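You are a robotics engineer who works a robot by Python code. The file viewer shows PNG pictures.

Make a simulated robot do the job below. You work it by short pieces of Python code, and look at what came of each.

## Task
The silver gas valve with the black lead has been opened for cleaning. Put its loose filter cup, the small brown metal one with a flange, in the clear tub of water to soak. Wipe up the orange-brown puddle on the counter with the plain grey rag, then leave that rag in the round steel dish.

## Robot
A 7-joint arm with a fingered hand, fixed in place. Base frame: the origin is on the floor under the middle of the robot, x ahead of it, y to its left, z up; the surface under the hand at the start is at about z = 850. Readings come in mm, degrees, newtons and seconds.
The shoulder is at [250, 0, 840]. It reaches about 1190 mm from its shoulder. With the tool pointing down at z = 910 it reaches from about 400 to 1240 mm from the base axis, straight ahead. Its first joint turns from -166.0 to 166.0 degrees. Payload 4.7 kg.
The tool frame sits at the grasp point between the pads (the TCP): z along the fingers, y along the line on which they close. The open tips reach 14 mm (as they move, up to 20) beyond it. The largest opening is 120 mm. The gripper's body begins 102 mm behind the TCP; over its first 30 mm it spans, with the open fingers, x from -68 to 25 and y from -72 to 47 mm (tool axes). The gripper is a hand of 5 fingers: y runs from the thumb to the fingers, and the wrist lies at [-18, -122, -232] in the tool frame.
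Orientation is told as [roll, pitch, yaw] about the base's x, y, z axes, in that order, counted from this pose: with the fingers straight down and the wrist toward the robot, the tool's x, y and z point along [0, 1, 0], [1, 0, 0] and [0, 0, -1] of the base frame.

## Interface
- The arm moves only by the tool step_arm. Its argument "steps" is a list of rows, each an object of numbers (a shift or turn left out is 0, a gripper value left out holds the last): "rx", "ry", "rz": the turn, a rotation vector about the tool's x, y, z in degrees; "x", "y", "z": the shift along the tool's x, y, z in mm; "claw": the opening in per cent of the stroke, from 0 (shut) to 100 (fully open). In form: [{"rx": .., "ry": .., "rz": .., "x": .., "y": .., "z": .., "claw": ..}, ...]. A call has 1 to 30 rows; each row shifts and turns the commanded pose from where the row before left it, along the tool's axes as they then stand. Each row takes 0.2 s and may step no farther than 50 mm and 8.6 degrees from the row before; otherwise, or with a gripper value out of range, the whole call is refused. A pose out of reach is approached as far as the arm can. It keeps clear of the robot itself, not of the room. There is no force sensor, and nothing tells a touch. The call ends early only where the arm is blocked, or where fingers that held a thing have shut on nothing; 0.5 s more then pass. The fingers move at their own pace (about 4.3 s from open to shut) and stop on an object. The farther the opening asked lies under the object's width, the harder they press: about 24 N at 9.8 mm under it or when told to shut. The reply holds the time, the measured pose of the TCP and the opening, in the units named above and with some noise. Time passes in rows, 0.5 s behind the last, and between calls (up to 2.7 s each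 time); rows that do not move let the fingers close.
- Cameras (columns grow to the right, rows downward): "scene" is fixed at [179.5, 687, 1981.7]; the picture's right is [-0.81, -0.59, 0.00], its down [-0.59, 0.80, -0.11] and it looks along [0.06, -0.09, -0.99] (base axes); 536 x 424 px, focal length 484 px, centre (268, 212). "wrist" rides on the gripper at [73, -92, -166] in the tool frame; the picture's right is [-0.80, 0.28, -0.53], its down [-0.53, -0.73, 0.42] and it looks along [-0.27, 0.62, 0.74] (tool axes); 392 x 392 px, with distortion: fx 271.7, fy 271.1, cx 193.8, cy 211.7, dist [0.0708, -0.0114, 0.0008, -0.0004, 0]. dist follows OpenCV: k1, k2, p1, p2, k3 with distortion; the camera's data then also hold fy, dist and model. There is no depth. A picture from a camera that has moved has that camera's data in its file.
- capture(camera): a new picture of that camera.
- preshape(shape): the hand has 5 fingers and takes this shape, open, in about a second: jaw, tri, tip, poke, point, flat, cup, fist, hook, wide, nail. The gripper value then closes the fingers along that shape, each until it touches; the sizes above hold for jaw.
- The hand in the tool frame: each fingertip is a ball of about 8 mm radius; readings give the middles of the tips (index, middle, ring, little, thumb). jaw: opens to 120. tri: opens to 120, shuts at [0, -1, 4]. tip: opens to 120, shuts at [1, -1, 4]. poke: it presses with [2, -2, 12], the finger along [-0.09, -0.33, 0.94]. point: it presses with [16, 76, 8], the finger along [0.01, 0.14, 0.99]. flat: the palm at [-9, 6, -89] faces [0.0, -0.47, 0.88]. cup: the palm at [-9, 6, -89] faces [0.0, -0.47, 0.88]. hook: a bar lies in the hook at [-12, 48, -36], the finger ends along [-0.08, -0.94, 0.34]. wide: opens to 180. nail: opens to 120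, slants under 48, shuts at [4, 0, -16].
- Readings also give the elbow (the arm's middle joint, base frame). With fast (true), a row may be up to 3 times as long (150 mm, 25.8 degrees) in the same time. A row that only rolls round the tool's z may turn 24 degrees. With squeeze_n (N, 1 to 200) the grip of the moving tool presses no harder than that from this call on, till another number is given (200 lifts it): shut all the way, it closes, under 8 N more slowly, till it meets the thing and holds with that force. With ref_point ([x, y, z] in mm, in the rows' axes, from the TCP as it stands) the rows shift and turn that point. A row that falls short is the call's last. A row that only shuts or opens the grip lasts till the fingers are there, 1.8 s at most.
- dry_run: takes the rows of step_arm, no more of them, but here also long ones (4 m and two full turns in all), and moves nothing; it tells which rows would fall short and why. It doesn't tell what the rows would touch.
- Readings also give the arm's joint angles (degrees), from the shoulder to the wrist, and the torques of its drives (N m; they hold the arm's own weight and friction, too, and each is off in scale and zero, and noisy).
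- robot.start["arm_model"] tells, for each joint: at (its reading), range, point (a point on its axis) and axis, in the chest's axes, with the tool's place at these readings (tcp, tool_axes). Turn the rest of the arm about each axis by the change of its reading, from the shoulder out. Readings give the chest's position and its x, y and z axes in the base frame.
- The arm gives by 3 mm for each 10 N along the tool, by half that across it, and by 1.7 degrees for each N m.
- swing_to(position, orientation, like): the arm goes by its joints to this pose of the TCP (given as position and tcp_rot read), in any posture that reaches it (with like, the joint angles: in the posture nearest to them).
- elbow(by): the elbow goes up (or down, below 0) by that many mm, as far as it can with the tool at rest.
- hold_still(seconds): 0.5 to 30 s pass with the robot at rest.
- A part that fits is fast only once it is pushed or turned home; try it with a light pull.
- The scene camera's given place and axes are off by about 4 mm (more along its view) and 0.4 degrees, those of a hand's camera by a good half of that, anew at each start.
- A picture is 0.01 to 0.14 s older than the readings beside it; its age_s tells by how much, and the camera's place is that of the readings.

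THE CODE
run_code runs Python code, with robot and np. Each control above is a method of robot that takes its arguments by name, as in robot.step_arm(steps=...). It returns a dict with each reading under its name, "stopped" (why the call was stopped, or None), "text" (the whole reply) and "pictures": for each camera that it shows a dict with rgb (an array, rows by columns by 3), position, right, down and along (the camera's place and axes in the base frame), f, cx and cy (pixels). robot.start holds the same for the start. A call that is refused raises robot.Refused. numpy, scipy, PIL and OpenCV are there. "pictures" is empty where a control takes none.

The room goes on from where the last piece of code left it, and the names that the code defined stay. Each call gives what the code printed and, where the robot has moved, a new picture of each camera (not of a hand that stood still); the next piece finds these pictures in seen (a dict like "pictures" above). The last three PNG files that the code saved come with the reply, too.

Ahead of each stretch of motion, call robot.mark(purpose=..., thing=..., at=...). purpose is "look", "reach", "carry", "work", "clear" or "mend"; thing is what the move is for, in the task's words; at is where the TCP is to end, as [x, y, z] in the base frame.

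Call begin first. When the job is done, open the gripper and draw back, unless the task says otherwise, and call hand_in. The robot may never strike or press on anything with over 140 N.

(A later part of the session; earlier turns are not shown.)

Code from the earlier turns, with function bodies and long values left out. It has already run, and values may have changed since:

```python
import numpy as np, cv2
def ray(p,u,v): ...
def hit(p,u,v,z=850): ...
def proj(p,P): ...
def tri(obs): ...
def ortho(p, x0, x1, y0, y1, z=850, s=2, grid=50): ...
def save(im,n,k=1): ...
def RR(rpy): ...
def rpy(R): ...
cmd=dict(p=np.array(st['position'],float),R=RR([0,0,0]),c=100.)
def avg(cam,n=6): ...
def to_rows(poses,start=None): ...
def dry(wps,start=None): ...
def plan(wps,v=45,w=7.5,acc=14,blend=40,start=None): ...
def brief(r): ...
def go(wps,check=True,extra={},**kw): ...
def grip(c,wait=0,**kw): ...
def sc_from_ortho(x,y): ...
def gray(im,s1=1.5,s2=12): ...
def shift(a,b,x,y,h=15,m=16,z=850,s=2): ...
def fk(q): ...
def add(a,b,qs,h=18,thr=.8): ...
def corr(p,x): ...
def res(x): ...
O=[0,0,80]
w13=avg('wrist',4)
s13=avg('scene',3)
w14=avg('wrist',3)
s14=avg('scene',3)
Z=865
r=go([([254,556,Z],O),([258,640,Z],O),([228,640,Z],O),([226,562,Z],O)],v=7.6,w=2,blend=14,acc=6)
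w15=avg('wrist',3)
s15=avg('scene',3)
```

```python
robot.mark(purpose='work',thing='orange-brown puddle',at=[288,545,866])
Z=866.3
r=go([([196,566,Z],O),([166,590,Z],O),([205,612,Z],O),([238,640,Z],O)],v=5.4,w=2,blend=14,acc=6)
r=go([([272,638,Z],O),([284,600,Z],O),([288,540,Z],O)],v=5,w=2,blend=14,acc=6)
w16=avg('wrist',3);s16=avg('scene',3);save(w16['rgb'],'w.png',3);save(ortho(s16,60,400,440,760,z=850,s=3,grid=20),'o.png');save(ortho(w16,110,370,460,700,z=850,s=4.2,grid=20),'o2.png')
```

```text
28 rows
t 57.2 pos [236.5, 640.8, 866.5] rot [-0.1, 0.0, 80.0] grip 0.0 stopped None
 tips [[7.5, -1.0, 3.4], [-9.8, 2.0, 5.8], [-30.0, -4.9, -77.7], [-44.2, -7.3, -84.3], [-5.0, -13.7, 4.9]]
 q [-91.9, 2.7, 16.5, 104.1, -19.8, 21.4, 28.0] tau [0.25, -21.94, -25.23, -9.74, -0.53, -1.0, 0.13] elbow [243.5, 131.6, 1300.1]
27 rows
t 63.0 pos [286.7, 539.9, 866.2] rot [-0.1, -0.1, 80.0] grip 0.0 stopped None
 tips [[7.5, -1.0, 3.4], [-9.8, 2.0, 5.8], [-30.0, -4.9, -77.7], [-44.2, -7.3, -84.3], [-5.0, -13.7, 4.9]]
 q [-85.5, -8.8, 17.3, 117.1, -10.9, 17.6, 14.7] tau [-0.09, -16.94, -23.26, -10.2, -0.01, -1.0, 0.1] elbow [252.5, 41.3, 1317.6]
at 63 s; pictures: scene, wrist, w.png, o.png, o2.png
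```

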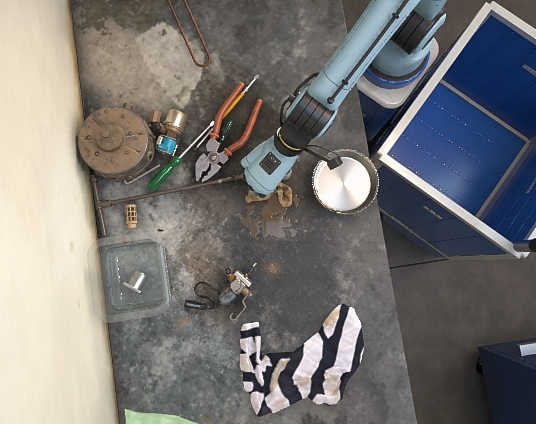

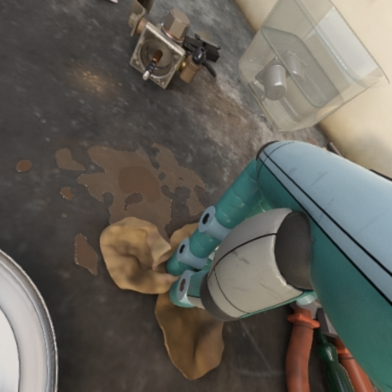

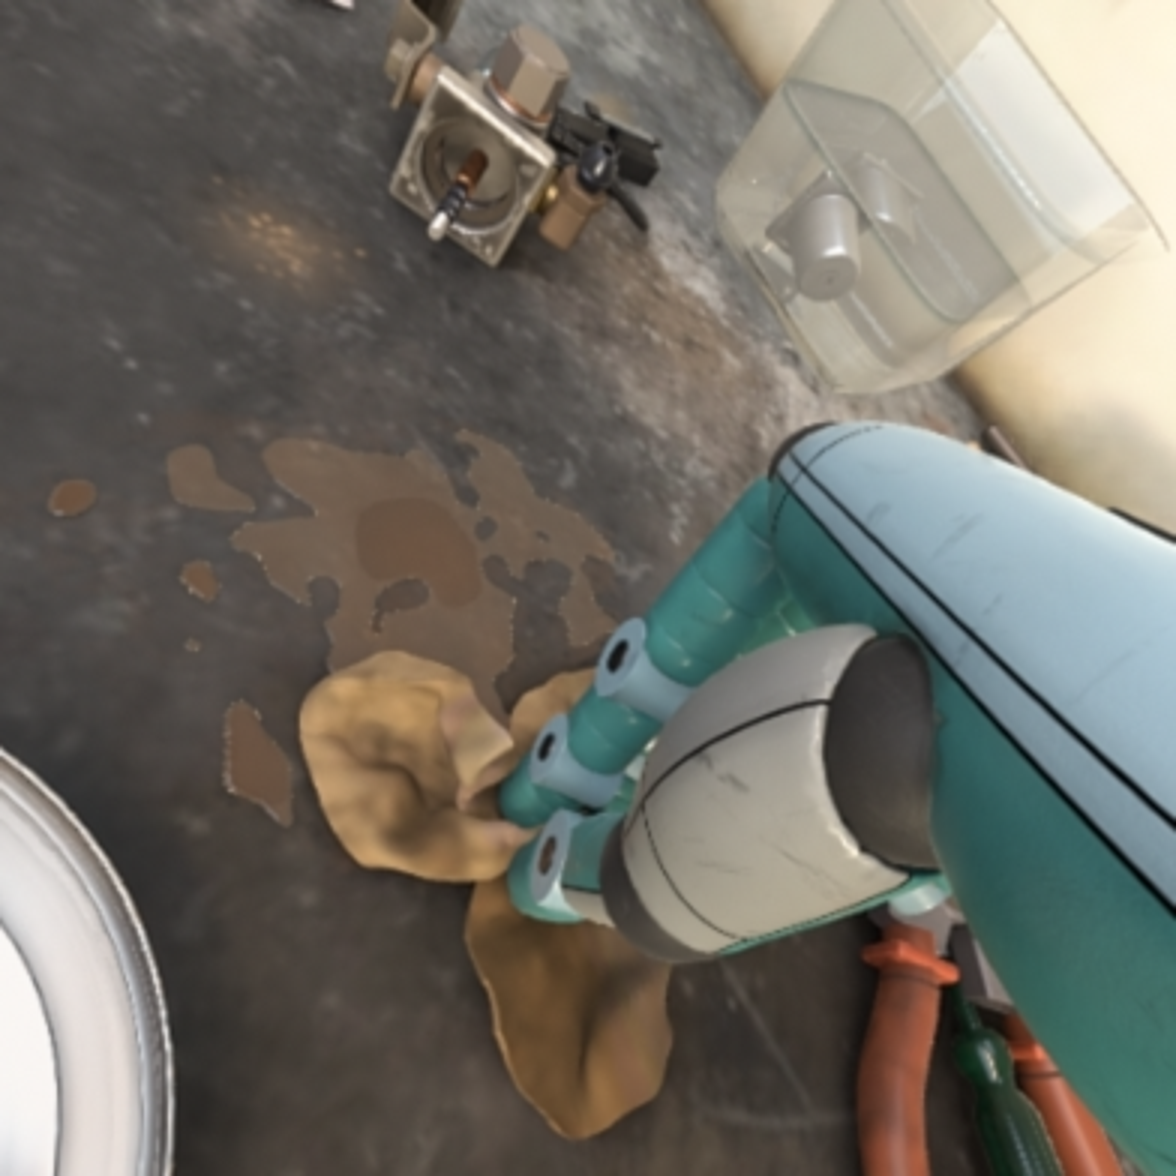

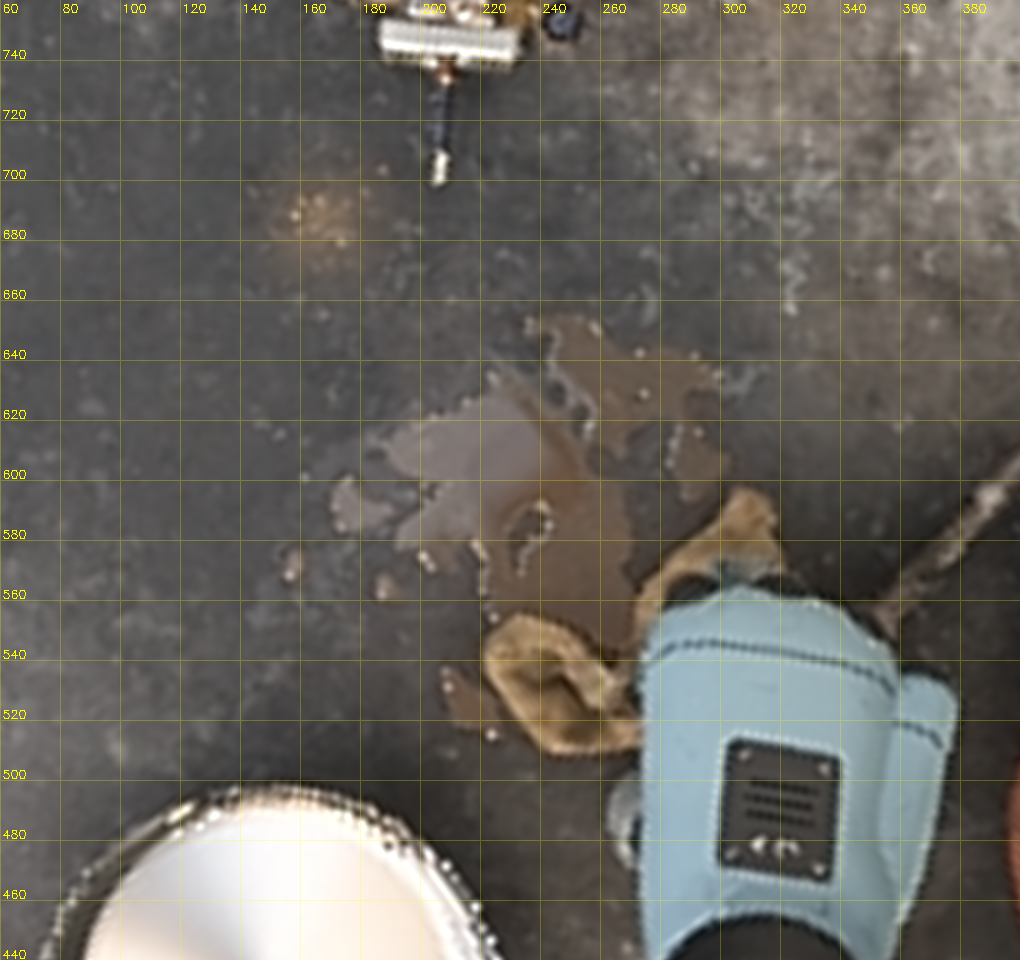

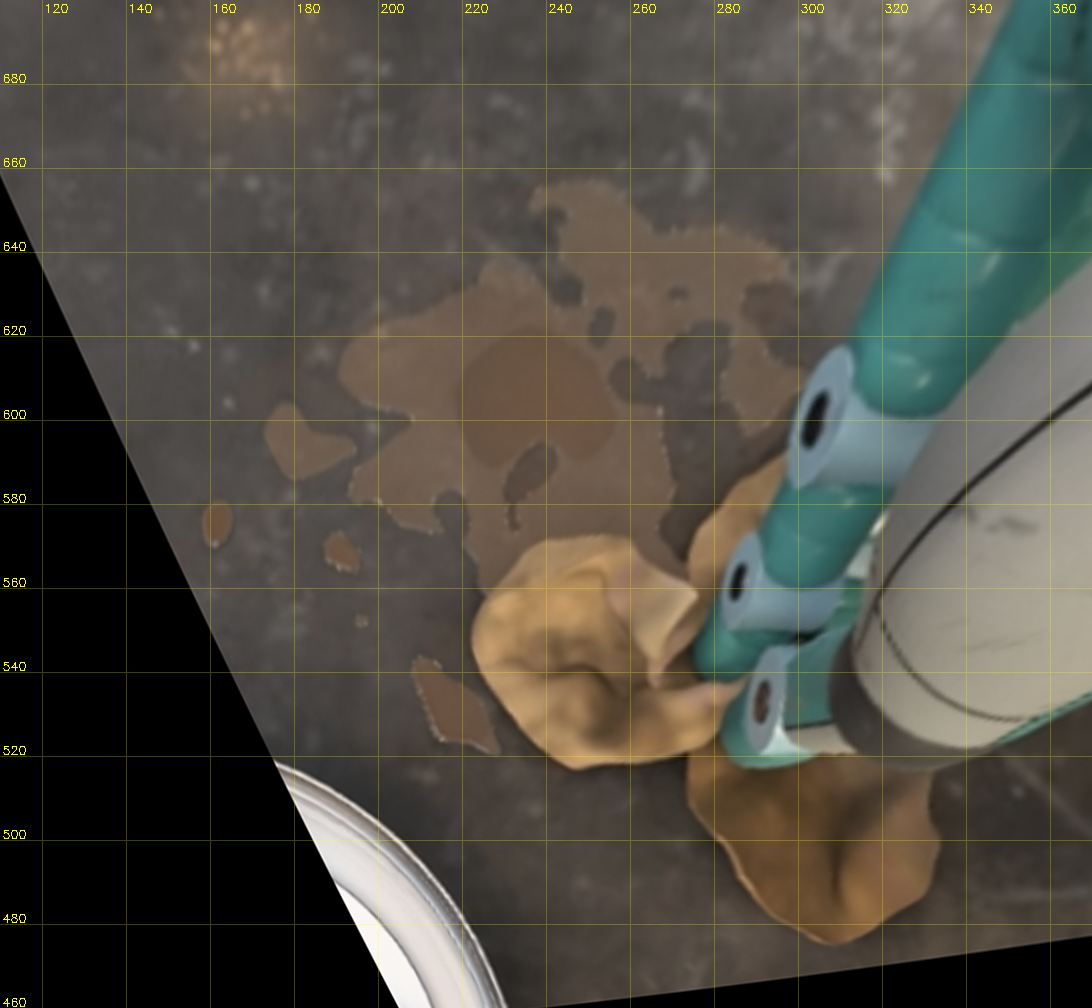

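```python
robot.mark(purpose='work',thing='orange-brown puddle',at=[288,540,864])
Z=864
r=go([([222,550,Z],O),([198,562,Z],O),([164,582,Z],O),([205,604,Z],O),([245,598,Z],O)],v=7.6,w=2,blend=14,acc=6)
r=go([([240,572,Z],O),([222,590,Z],O),([228,625,Z],O),([250,644,Z],O),([288,632,Z],O),([284,590,Z],O),([288,540,Z],O)],v=8.6,w=2,blend=14,acc=6)
def view():
    w=avg('wrist',3);s=avg('scene',3);save(w['rgb'],'w.png',3);save(ortho(s,60,400,440,760,z=850,s=3,grid=20),'o.png');save(ortho(w,110,370,460,700,z=850,s=4.2,grid=20),'o2.png');return w,s
w17,s17=view()
```

```text
29 rows
t 69.1 pos [242.9, 599.4, 865.0] rot [0.0, -0.1, 80.0] grip 0.0 stopped None
 tips [[7.5, -1.0, 3.4], [-9.8, 2.0, 5.8], [-30.0, -4.9, -77.7], [-44.2, -7.3, -84.3], [-3.1, -13.4, 5.0]]
 q [-91.2, -3.4, 19.3, 108.3, -19.7, 20.2, 27.7] tau [0.74, -17.22, -22.25, -8.58, -0.58, -0.4, -0.16] elbow [247.8, 92.1, 1308.4]
28 rows
t 75.1 pos [285.1, 543.2, 865.4] rot [0.0, -0.3, 80.1] grip 0.0 stopped None
 tips [[7.5, -1.0, 3.4], [-9.8, 2.0, 5.8], [-30.0, -4.9, -77.7], [-44.2, -7.3, -84.3], [-3.1, -13.4, 5.0]]
 q [-85.6, -7.8, 16.1, 117.7, -11.3, 17.3, 15.3] tau [-0.06, -13.92, -19.67, -7.33, -0.22, -0.04, -0.06] elbow [250.9, 46.1, 1317.0]
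at 75 s; pictures: scene, wrist, w.png, o.png, o2.png
```

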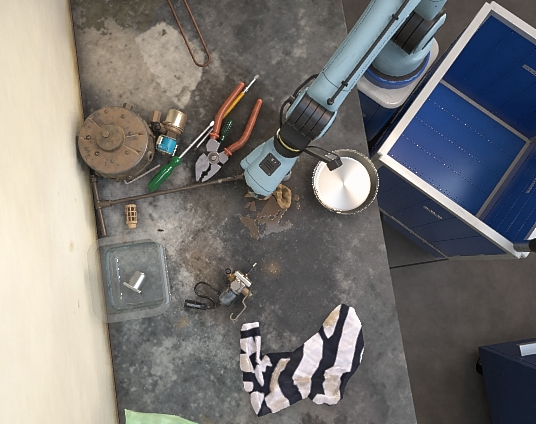

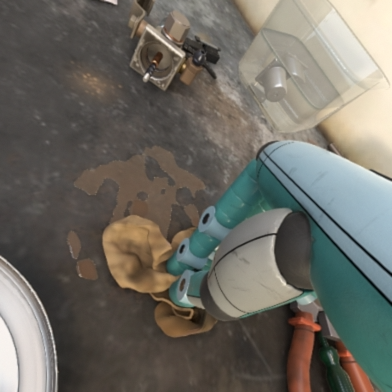

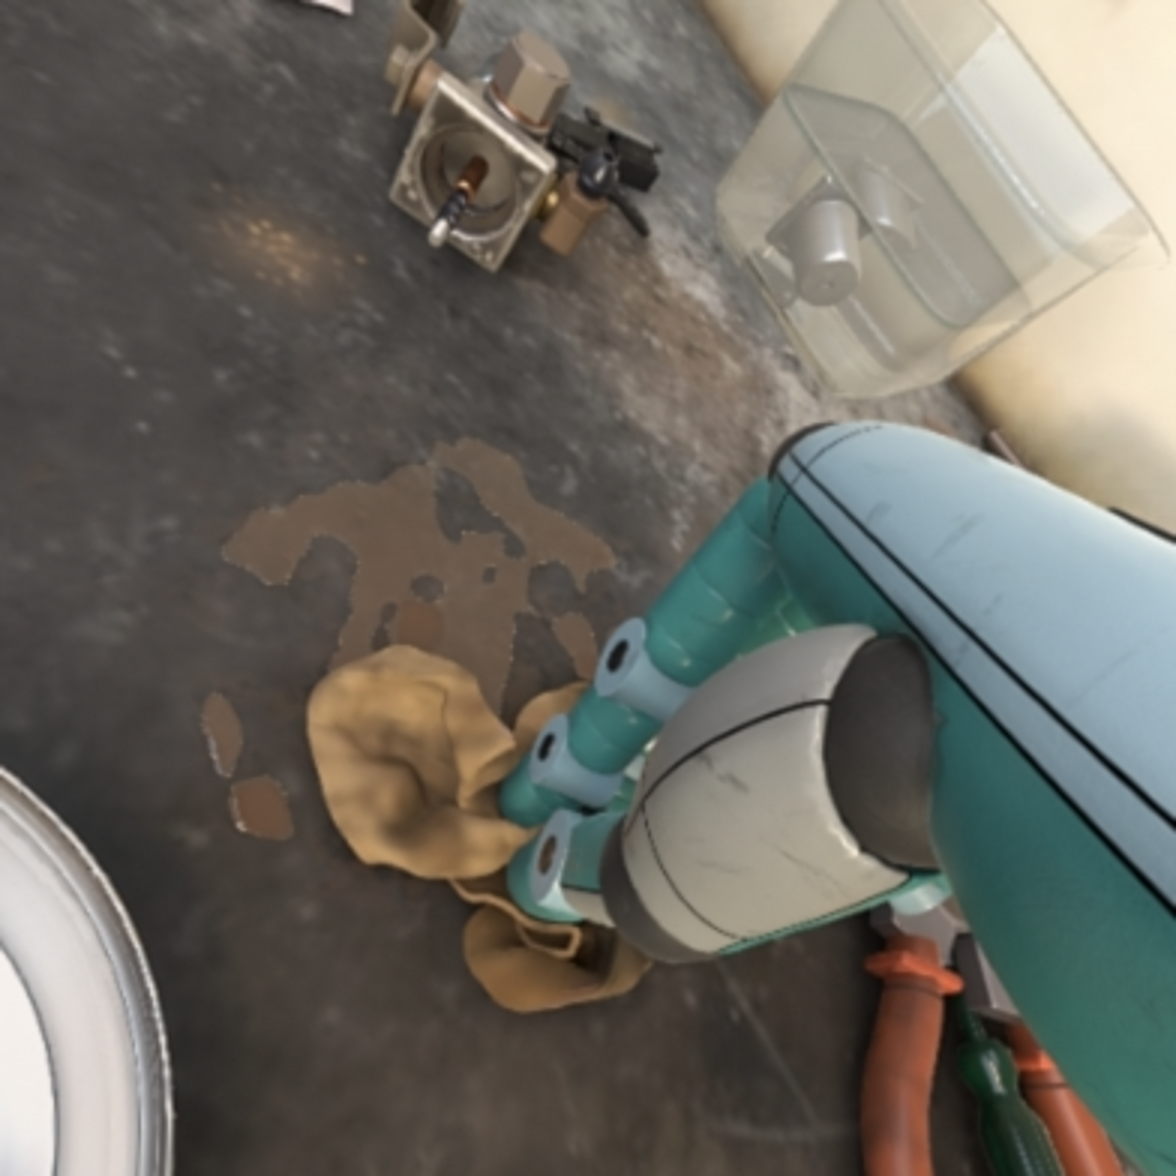

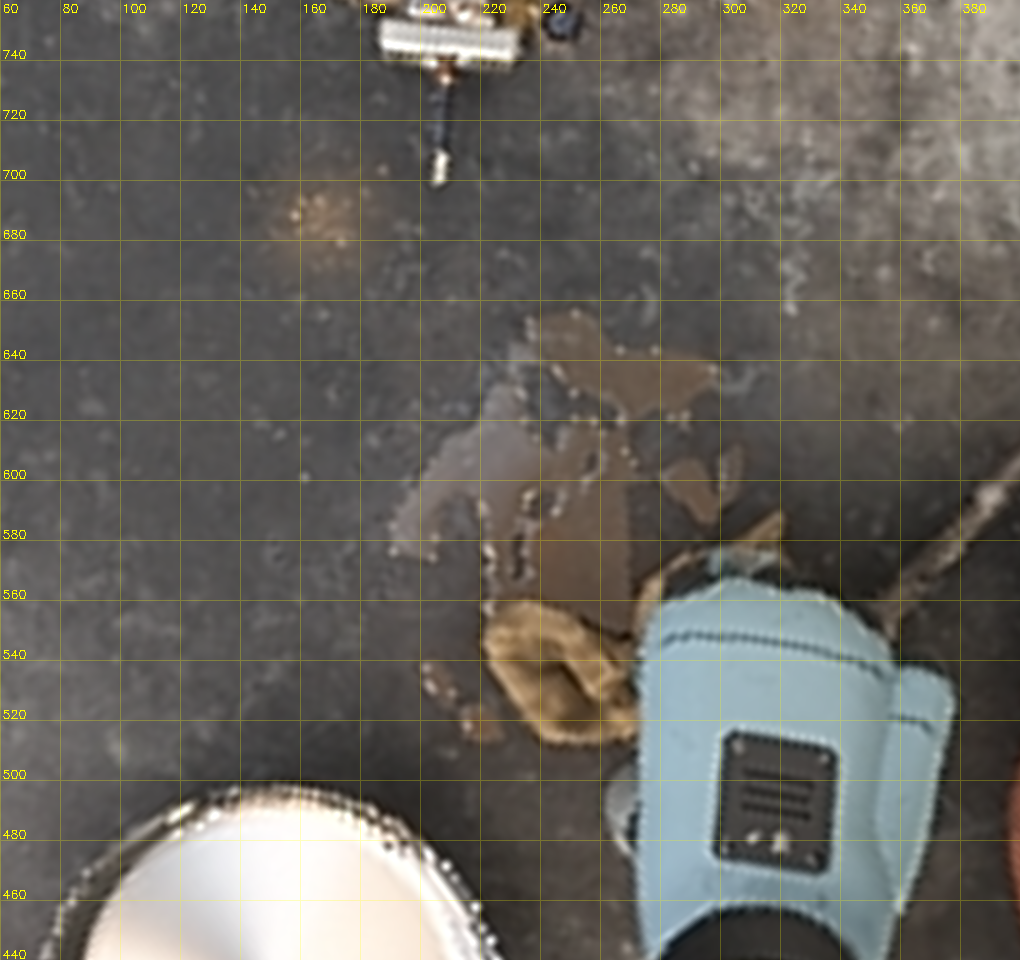

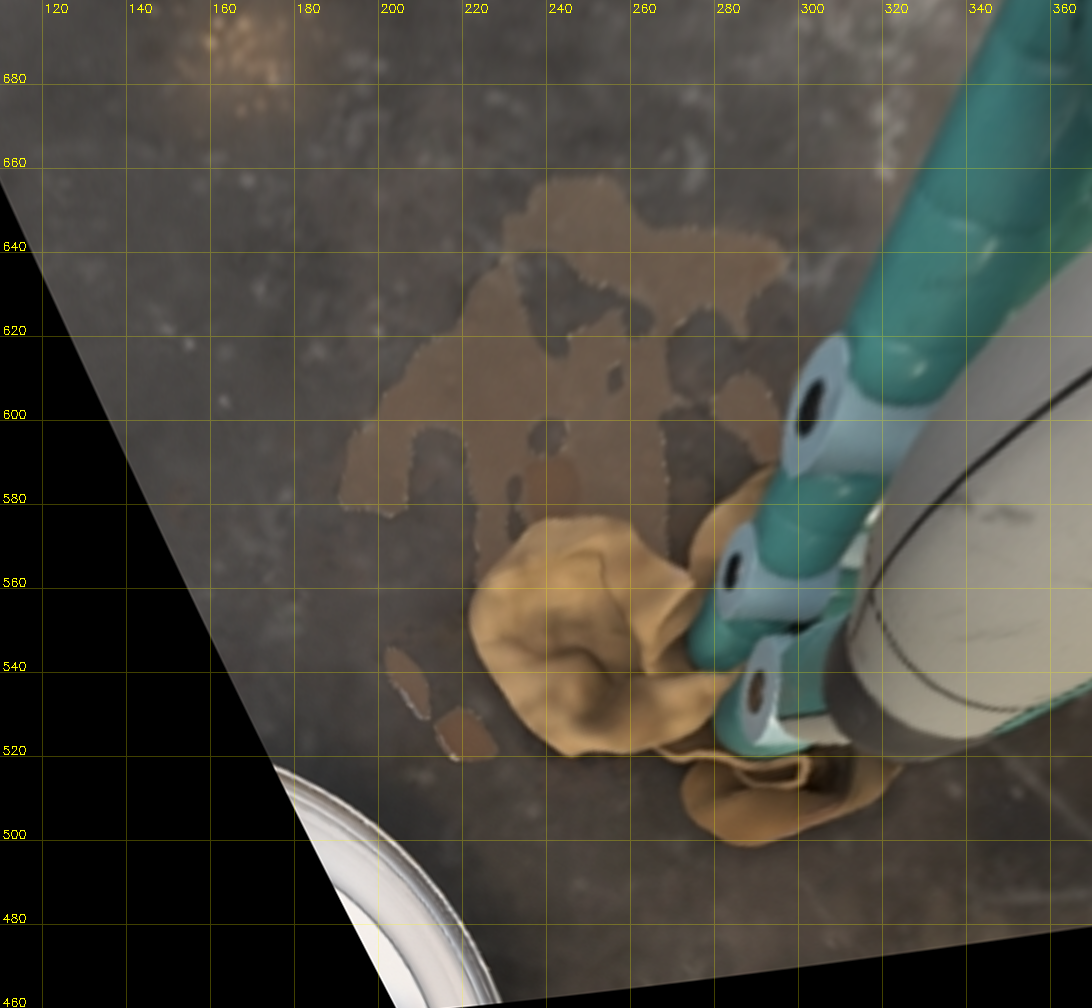

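```python
robot.mark(purpose='work',thing='orange-brown puddle',at=[288,535,864])
Z=864.5
r=go([([284,600,Z],O),([284,652,Z],O),([268,658,Z],O)],v=4.4,w=2,blend=12,acc=6)
wa=avg('wrist',2)
r=go([([243,650,Z],O),([236,560,Z],O)],v=4,w=2,blend=12,acc=6)
wb=avg('wrist',2)
r=go([([212,552,Z],O),([216,528,Z],O),([288,535,Z],O)],v=4.2,w=2,blend=10,acc=6)
w18,s18=view()
save(np.hstack([ortho(wa,130,350,490,720,z=850,s=3.5,grid=20),ortho(wb,130,350,490,720,z=850,s=3.5,grid=20)]),'w.png')
```

```text
30 rows
t 81.5 pos [268.7, 659.4, 865.4] rot [-0.1, -0.2, 80.0] grip 0.0 stopped None
 tips [[7.5, -1.0, 3.4], [-9.8, 2.0, 5.8], [-30.0, -4.9, -77.7], [-44.2, -7.3, -84.3], [-4.0, -13.8, 4.0]]
 q [-88.5, 5.4, 15.1, 102.2, -14.5, 21.1, 20.2] tau [-1.49, -20.07, -22.32, -8.28, 0.3, -0.77, 0.37] elbow [254.3, 149.0, 1297.4]
29 rows
t 87.6 pos [236.3, 561.1, 865.6] rot [0.1, -0.3, 80.0] grip 0.0 stopped None
 tips [[7.5, -1.0, 3.4], [-9.8, 2.0, 5.8], [-30.0, -4.9, -77.7], [-44.2, -7.3, -84.3], [-4.0, -13.8, 4.0]]
 q [-92.3, -7.1, 18.7, 113.7, -22.6, 19.5, 31.4] tau [-0.81, -16.15, -20.15, -7.85, -0.15, -0.27, 0.04] elbow [247.5, 61.3, 1312.6]
28 rows
t 93.6 pos [286.8, 537.6, 865.8] rot [0.1, -0.1, 80.0] grip 0.0 stopped None
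 tips [[7.5, -1.0, 3.4], [-9.8, 2.0, 5.8], [-30.0, -4.9, -77.7], [-44.2, -7.3, -84.3], [-2.5, -14.3, 4.9]]
 q [-85.3, -8.9, 17.0, 117.7, -10.3, 17.5, 14.1] tau [1.0, -13.37, -20.02, -8.07, -0.47, -0.78, -0.11] elbow [254.0, 37.5, 1315.9]
at 94 s; pictures: scene, wrist, o.png, o2.png, w.png
```

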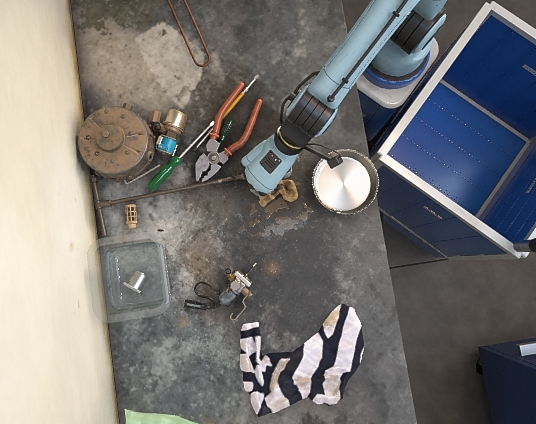

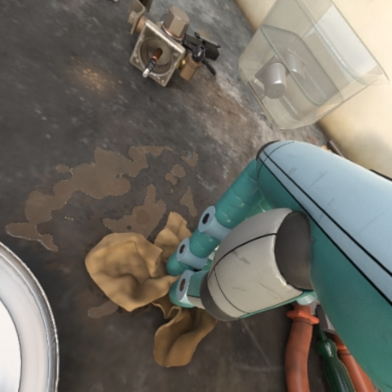

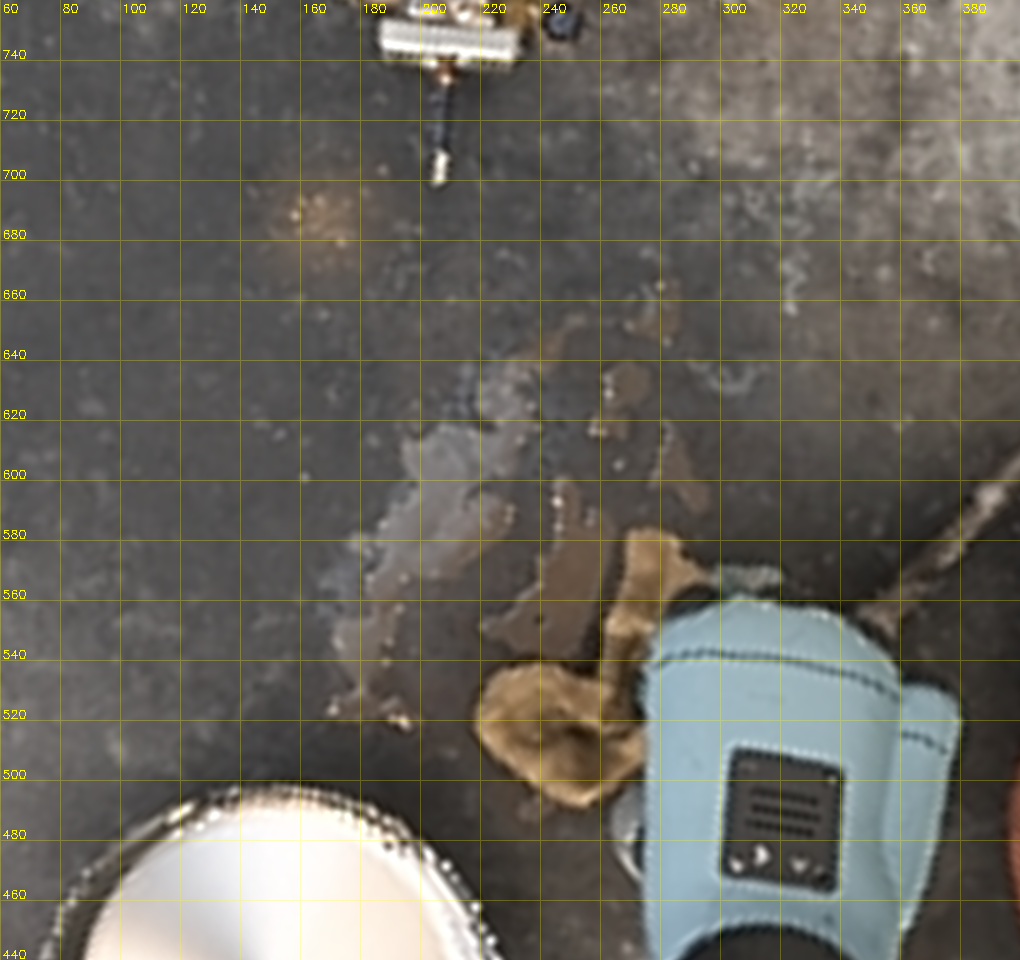

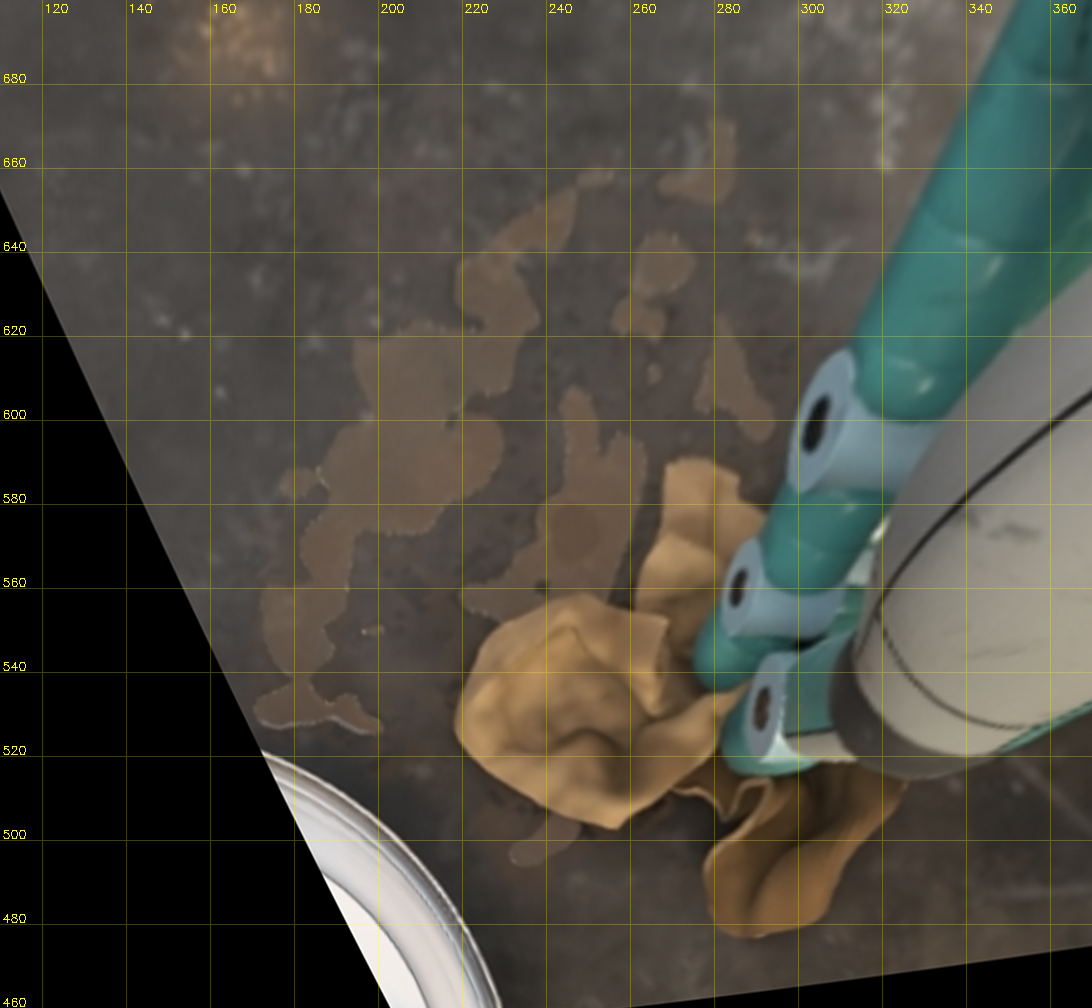

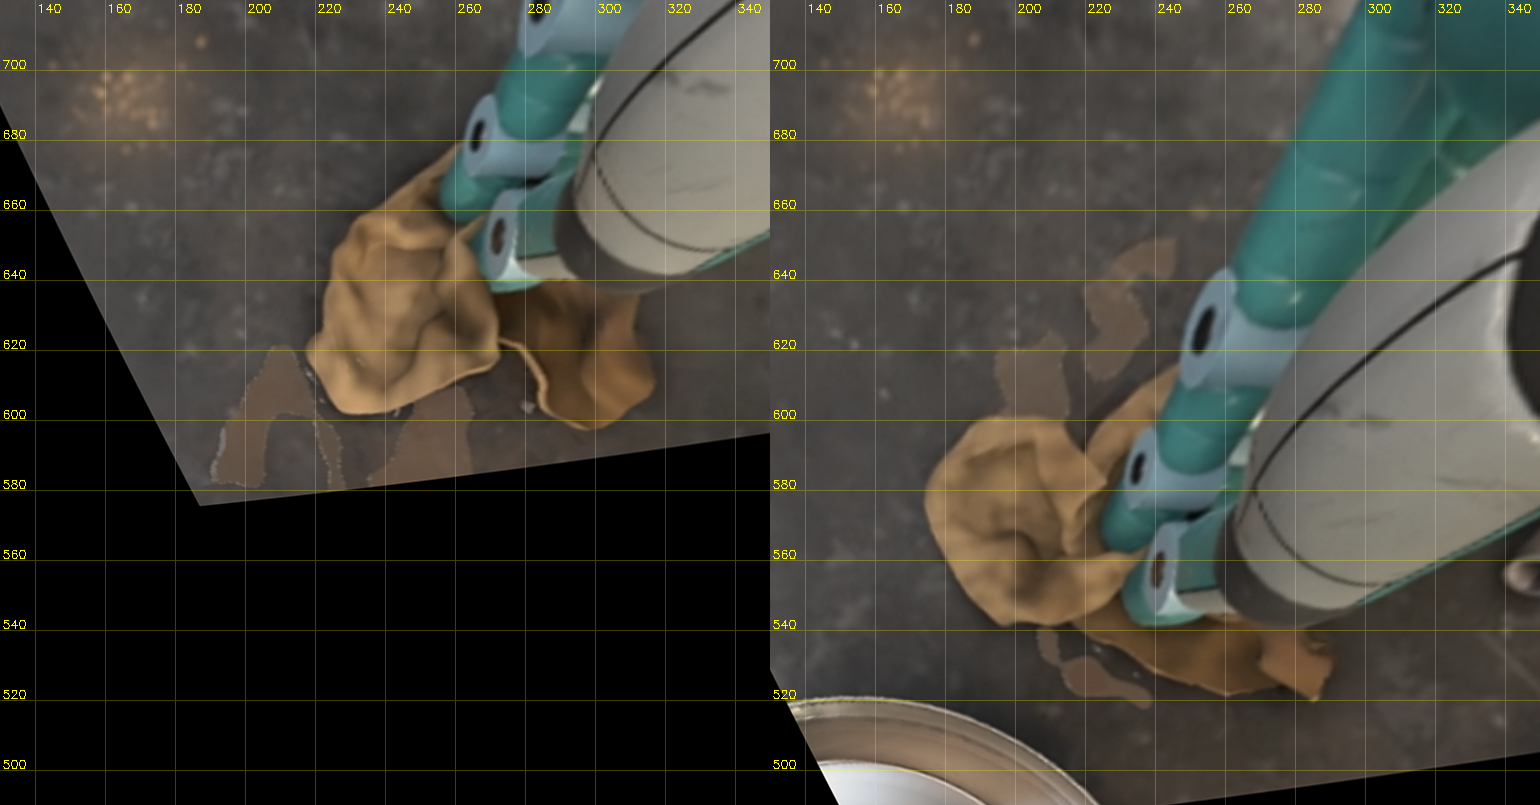

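```python
robot.mark(purpose='work',thing='orange-brown puddle',at=[234,598,864])
def dab(x,y,z=863.5,h=895,t=8,o=None,v=22):
    o=o or O;p=cmd['p'];d=np.array([x-p[0],y-p[1]])
    r=go([([p[0]+d[0]*.05,p[1]+d[1]*.05,h],list(rpy(cmd['R']))),([x-d[0]*.05,y-d[1]*.05,h],o),([x,y,z],o,None,12)],v=v,w=5,blend=14,acc=8)
    if t: r=robot.hold_still(seconds=t)
    return r
r=dab(234,598,t=0)
wa=avg('wrist',2)
r=robot.hold_still(seconds=10)
wb=avg('wrist',2)
save(np.hstack([ortho(wa,130,350,490,720,z=850,s=3.5,grid=20),ortho(wb,130,350,490,720,z=850,s=3.5,grid=20)]),'w.png')
robot.mark(purpose='work',thing='orange-brown puddle',at=[286,566,864])
r=dab(286,566,t=0)
w19=avg('wrist',3);s19=avg('scene',3);save(ortho(s19,60,400,440,760,z=850,s=3,grid=20),'o.png');save(ortho(w19,110,370,460,700,z=850,s=4.2,grid=20),'o2.png')
```

```text
9 rows
t 95.7 pos [236.6, 599.2, 866.0] rot [-0.1, 0.0, 80.1] grip 0.0 stopped None
 tips [[6.3, -2.3, 3.2], [-9.8, 2.0, 5.8], [-30.0, -4.9, -77.7], [-44.2, -7.3, -84.3], [-4.1, -13.9, 4.7]]
 q [-92.2, -2.6, 18.0, 109.0, -21.6, 20.5, 30.1] tau [-1.22, -16.49, -20.4, -8.48, 0.01, -0.88, 0.26] elbow [245.9, 95.8, 1306.2]
9 rows
t 107.9 pos [286.4, 566.7, 866.3] rot [0.0, -0.1, 80.0] grip 0.0 stopped None
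 tips [[6.6, -0.8, 2.7], [-9.8, 2.0, 5.8], [-30.0, -4.9, -77.7], [-44.2, -7.3, -84.3], [-4.1, -13.9, 4.7]]
 q [-85.8, -5.8, 17.6, 113.5, -11.3, 18.0, 15.4] tau [-0.64, -14.08, -19.47, -8.5, -0.28, -0.93, 0.14] elbow [256.9, 66.5, 1314.6]
at 108 s; pictures: scene, wrist, w.png, o.png, o2.png
```

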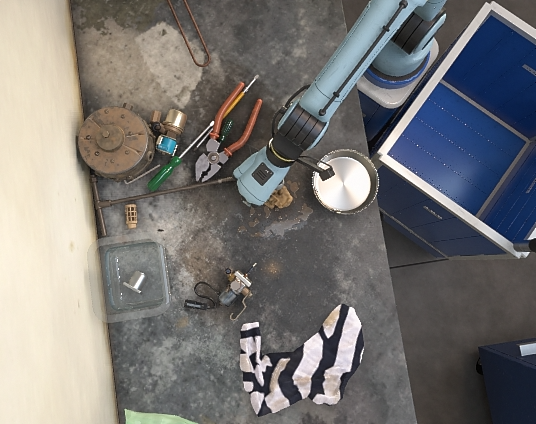

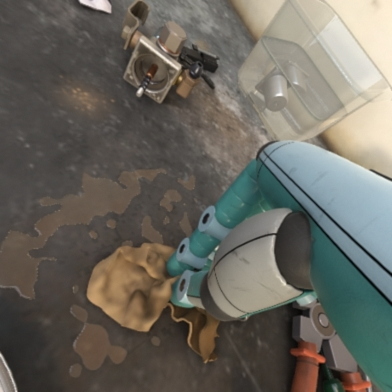

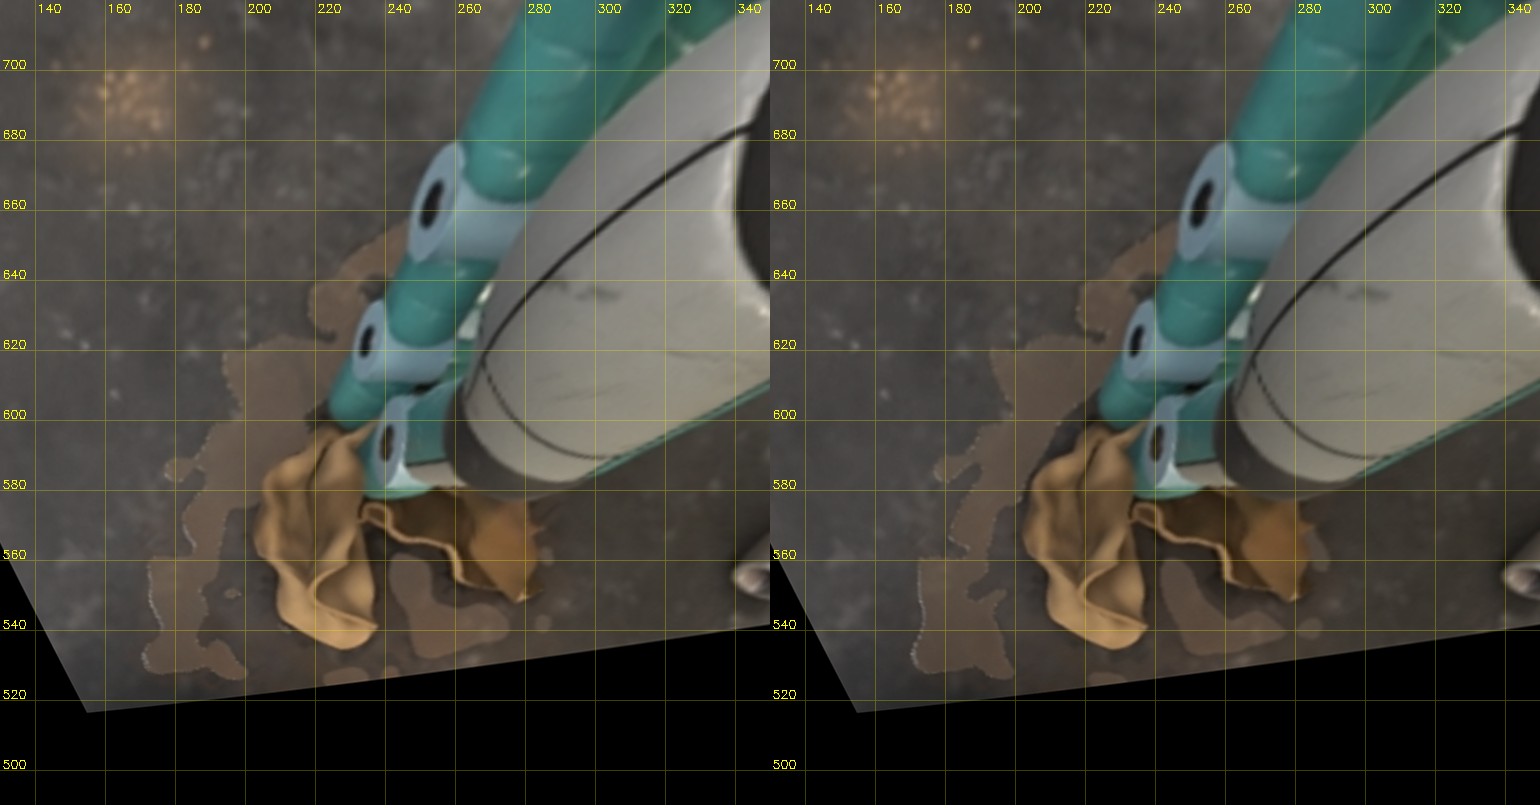

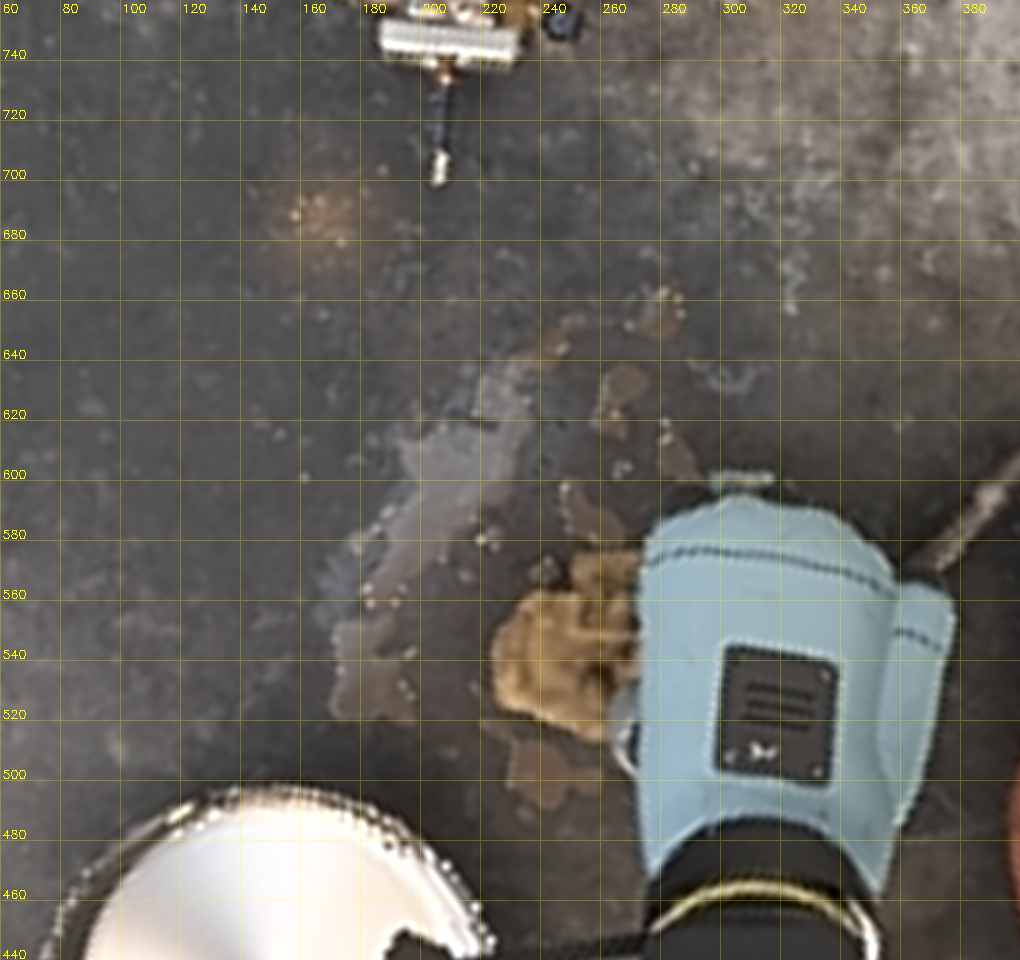

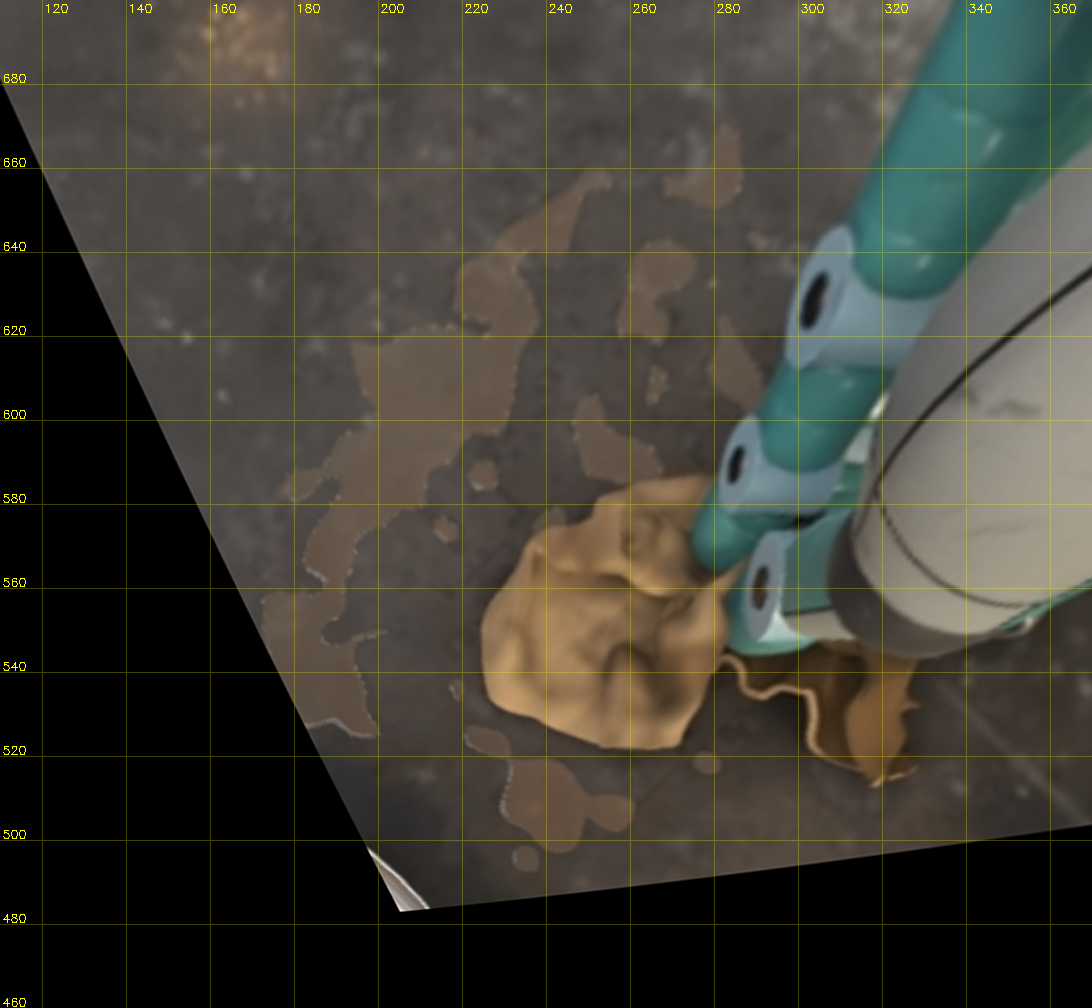

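```python
robot.mark(purpose='work',thing='orange-brown puddle',at=[280,518,864])
robot.hold_still(seconds=6)
r=go([([278,552,884],O),([255,518,884],O),([280,518,864],O,None,12)],v=18,w=5,blend=12,acc=8)
w20,s20=view()
```

```text
8 rows
t 116.0 pos [279.7, 519.9, 864.6] rot [0.2, -0.1, 79.8] grip 0.0 stopped None
 tips [[6.6, -0.8, 2.7], [-9.8, 2.0, 5.8], [-30.0, -4.9, -77.7], [-44.2, -7.3, -84.3], [-3.3, -14.1, 5.1]]
 q [-86.1, -11.6, 18.2, 119.2, -12.1, 17.5, 16.6] tau [0.94, -12.08, -17.82, -7.63, -0.58, -0.47, -0.12] elbow [251.1, 20.7, 1316.2]
at 116 s; pictures: scene, wrist, w.png, o.png, o2.png
```

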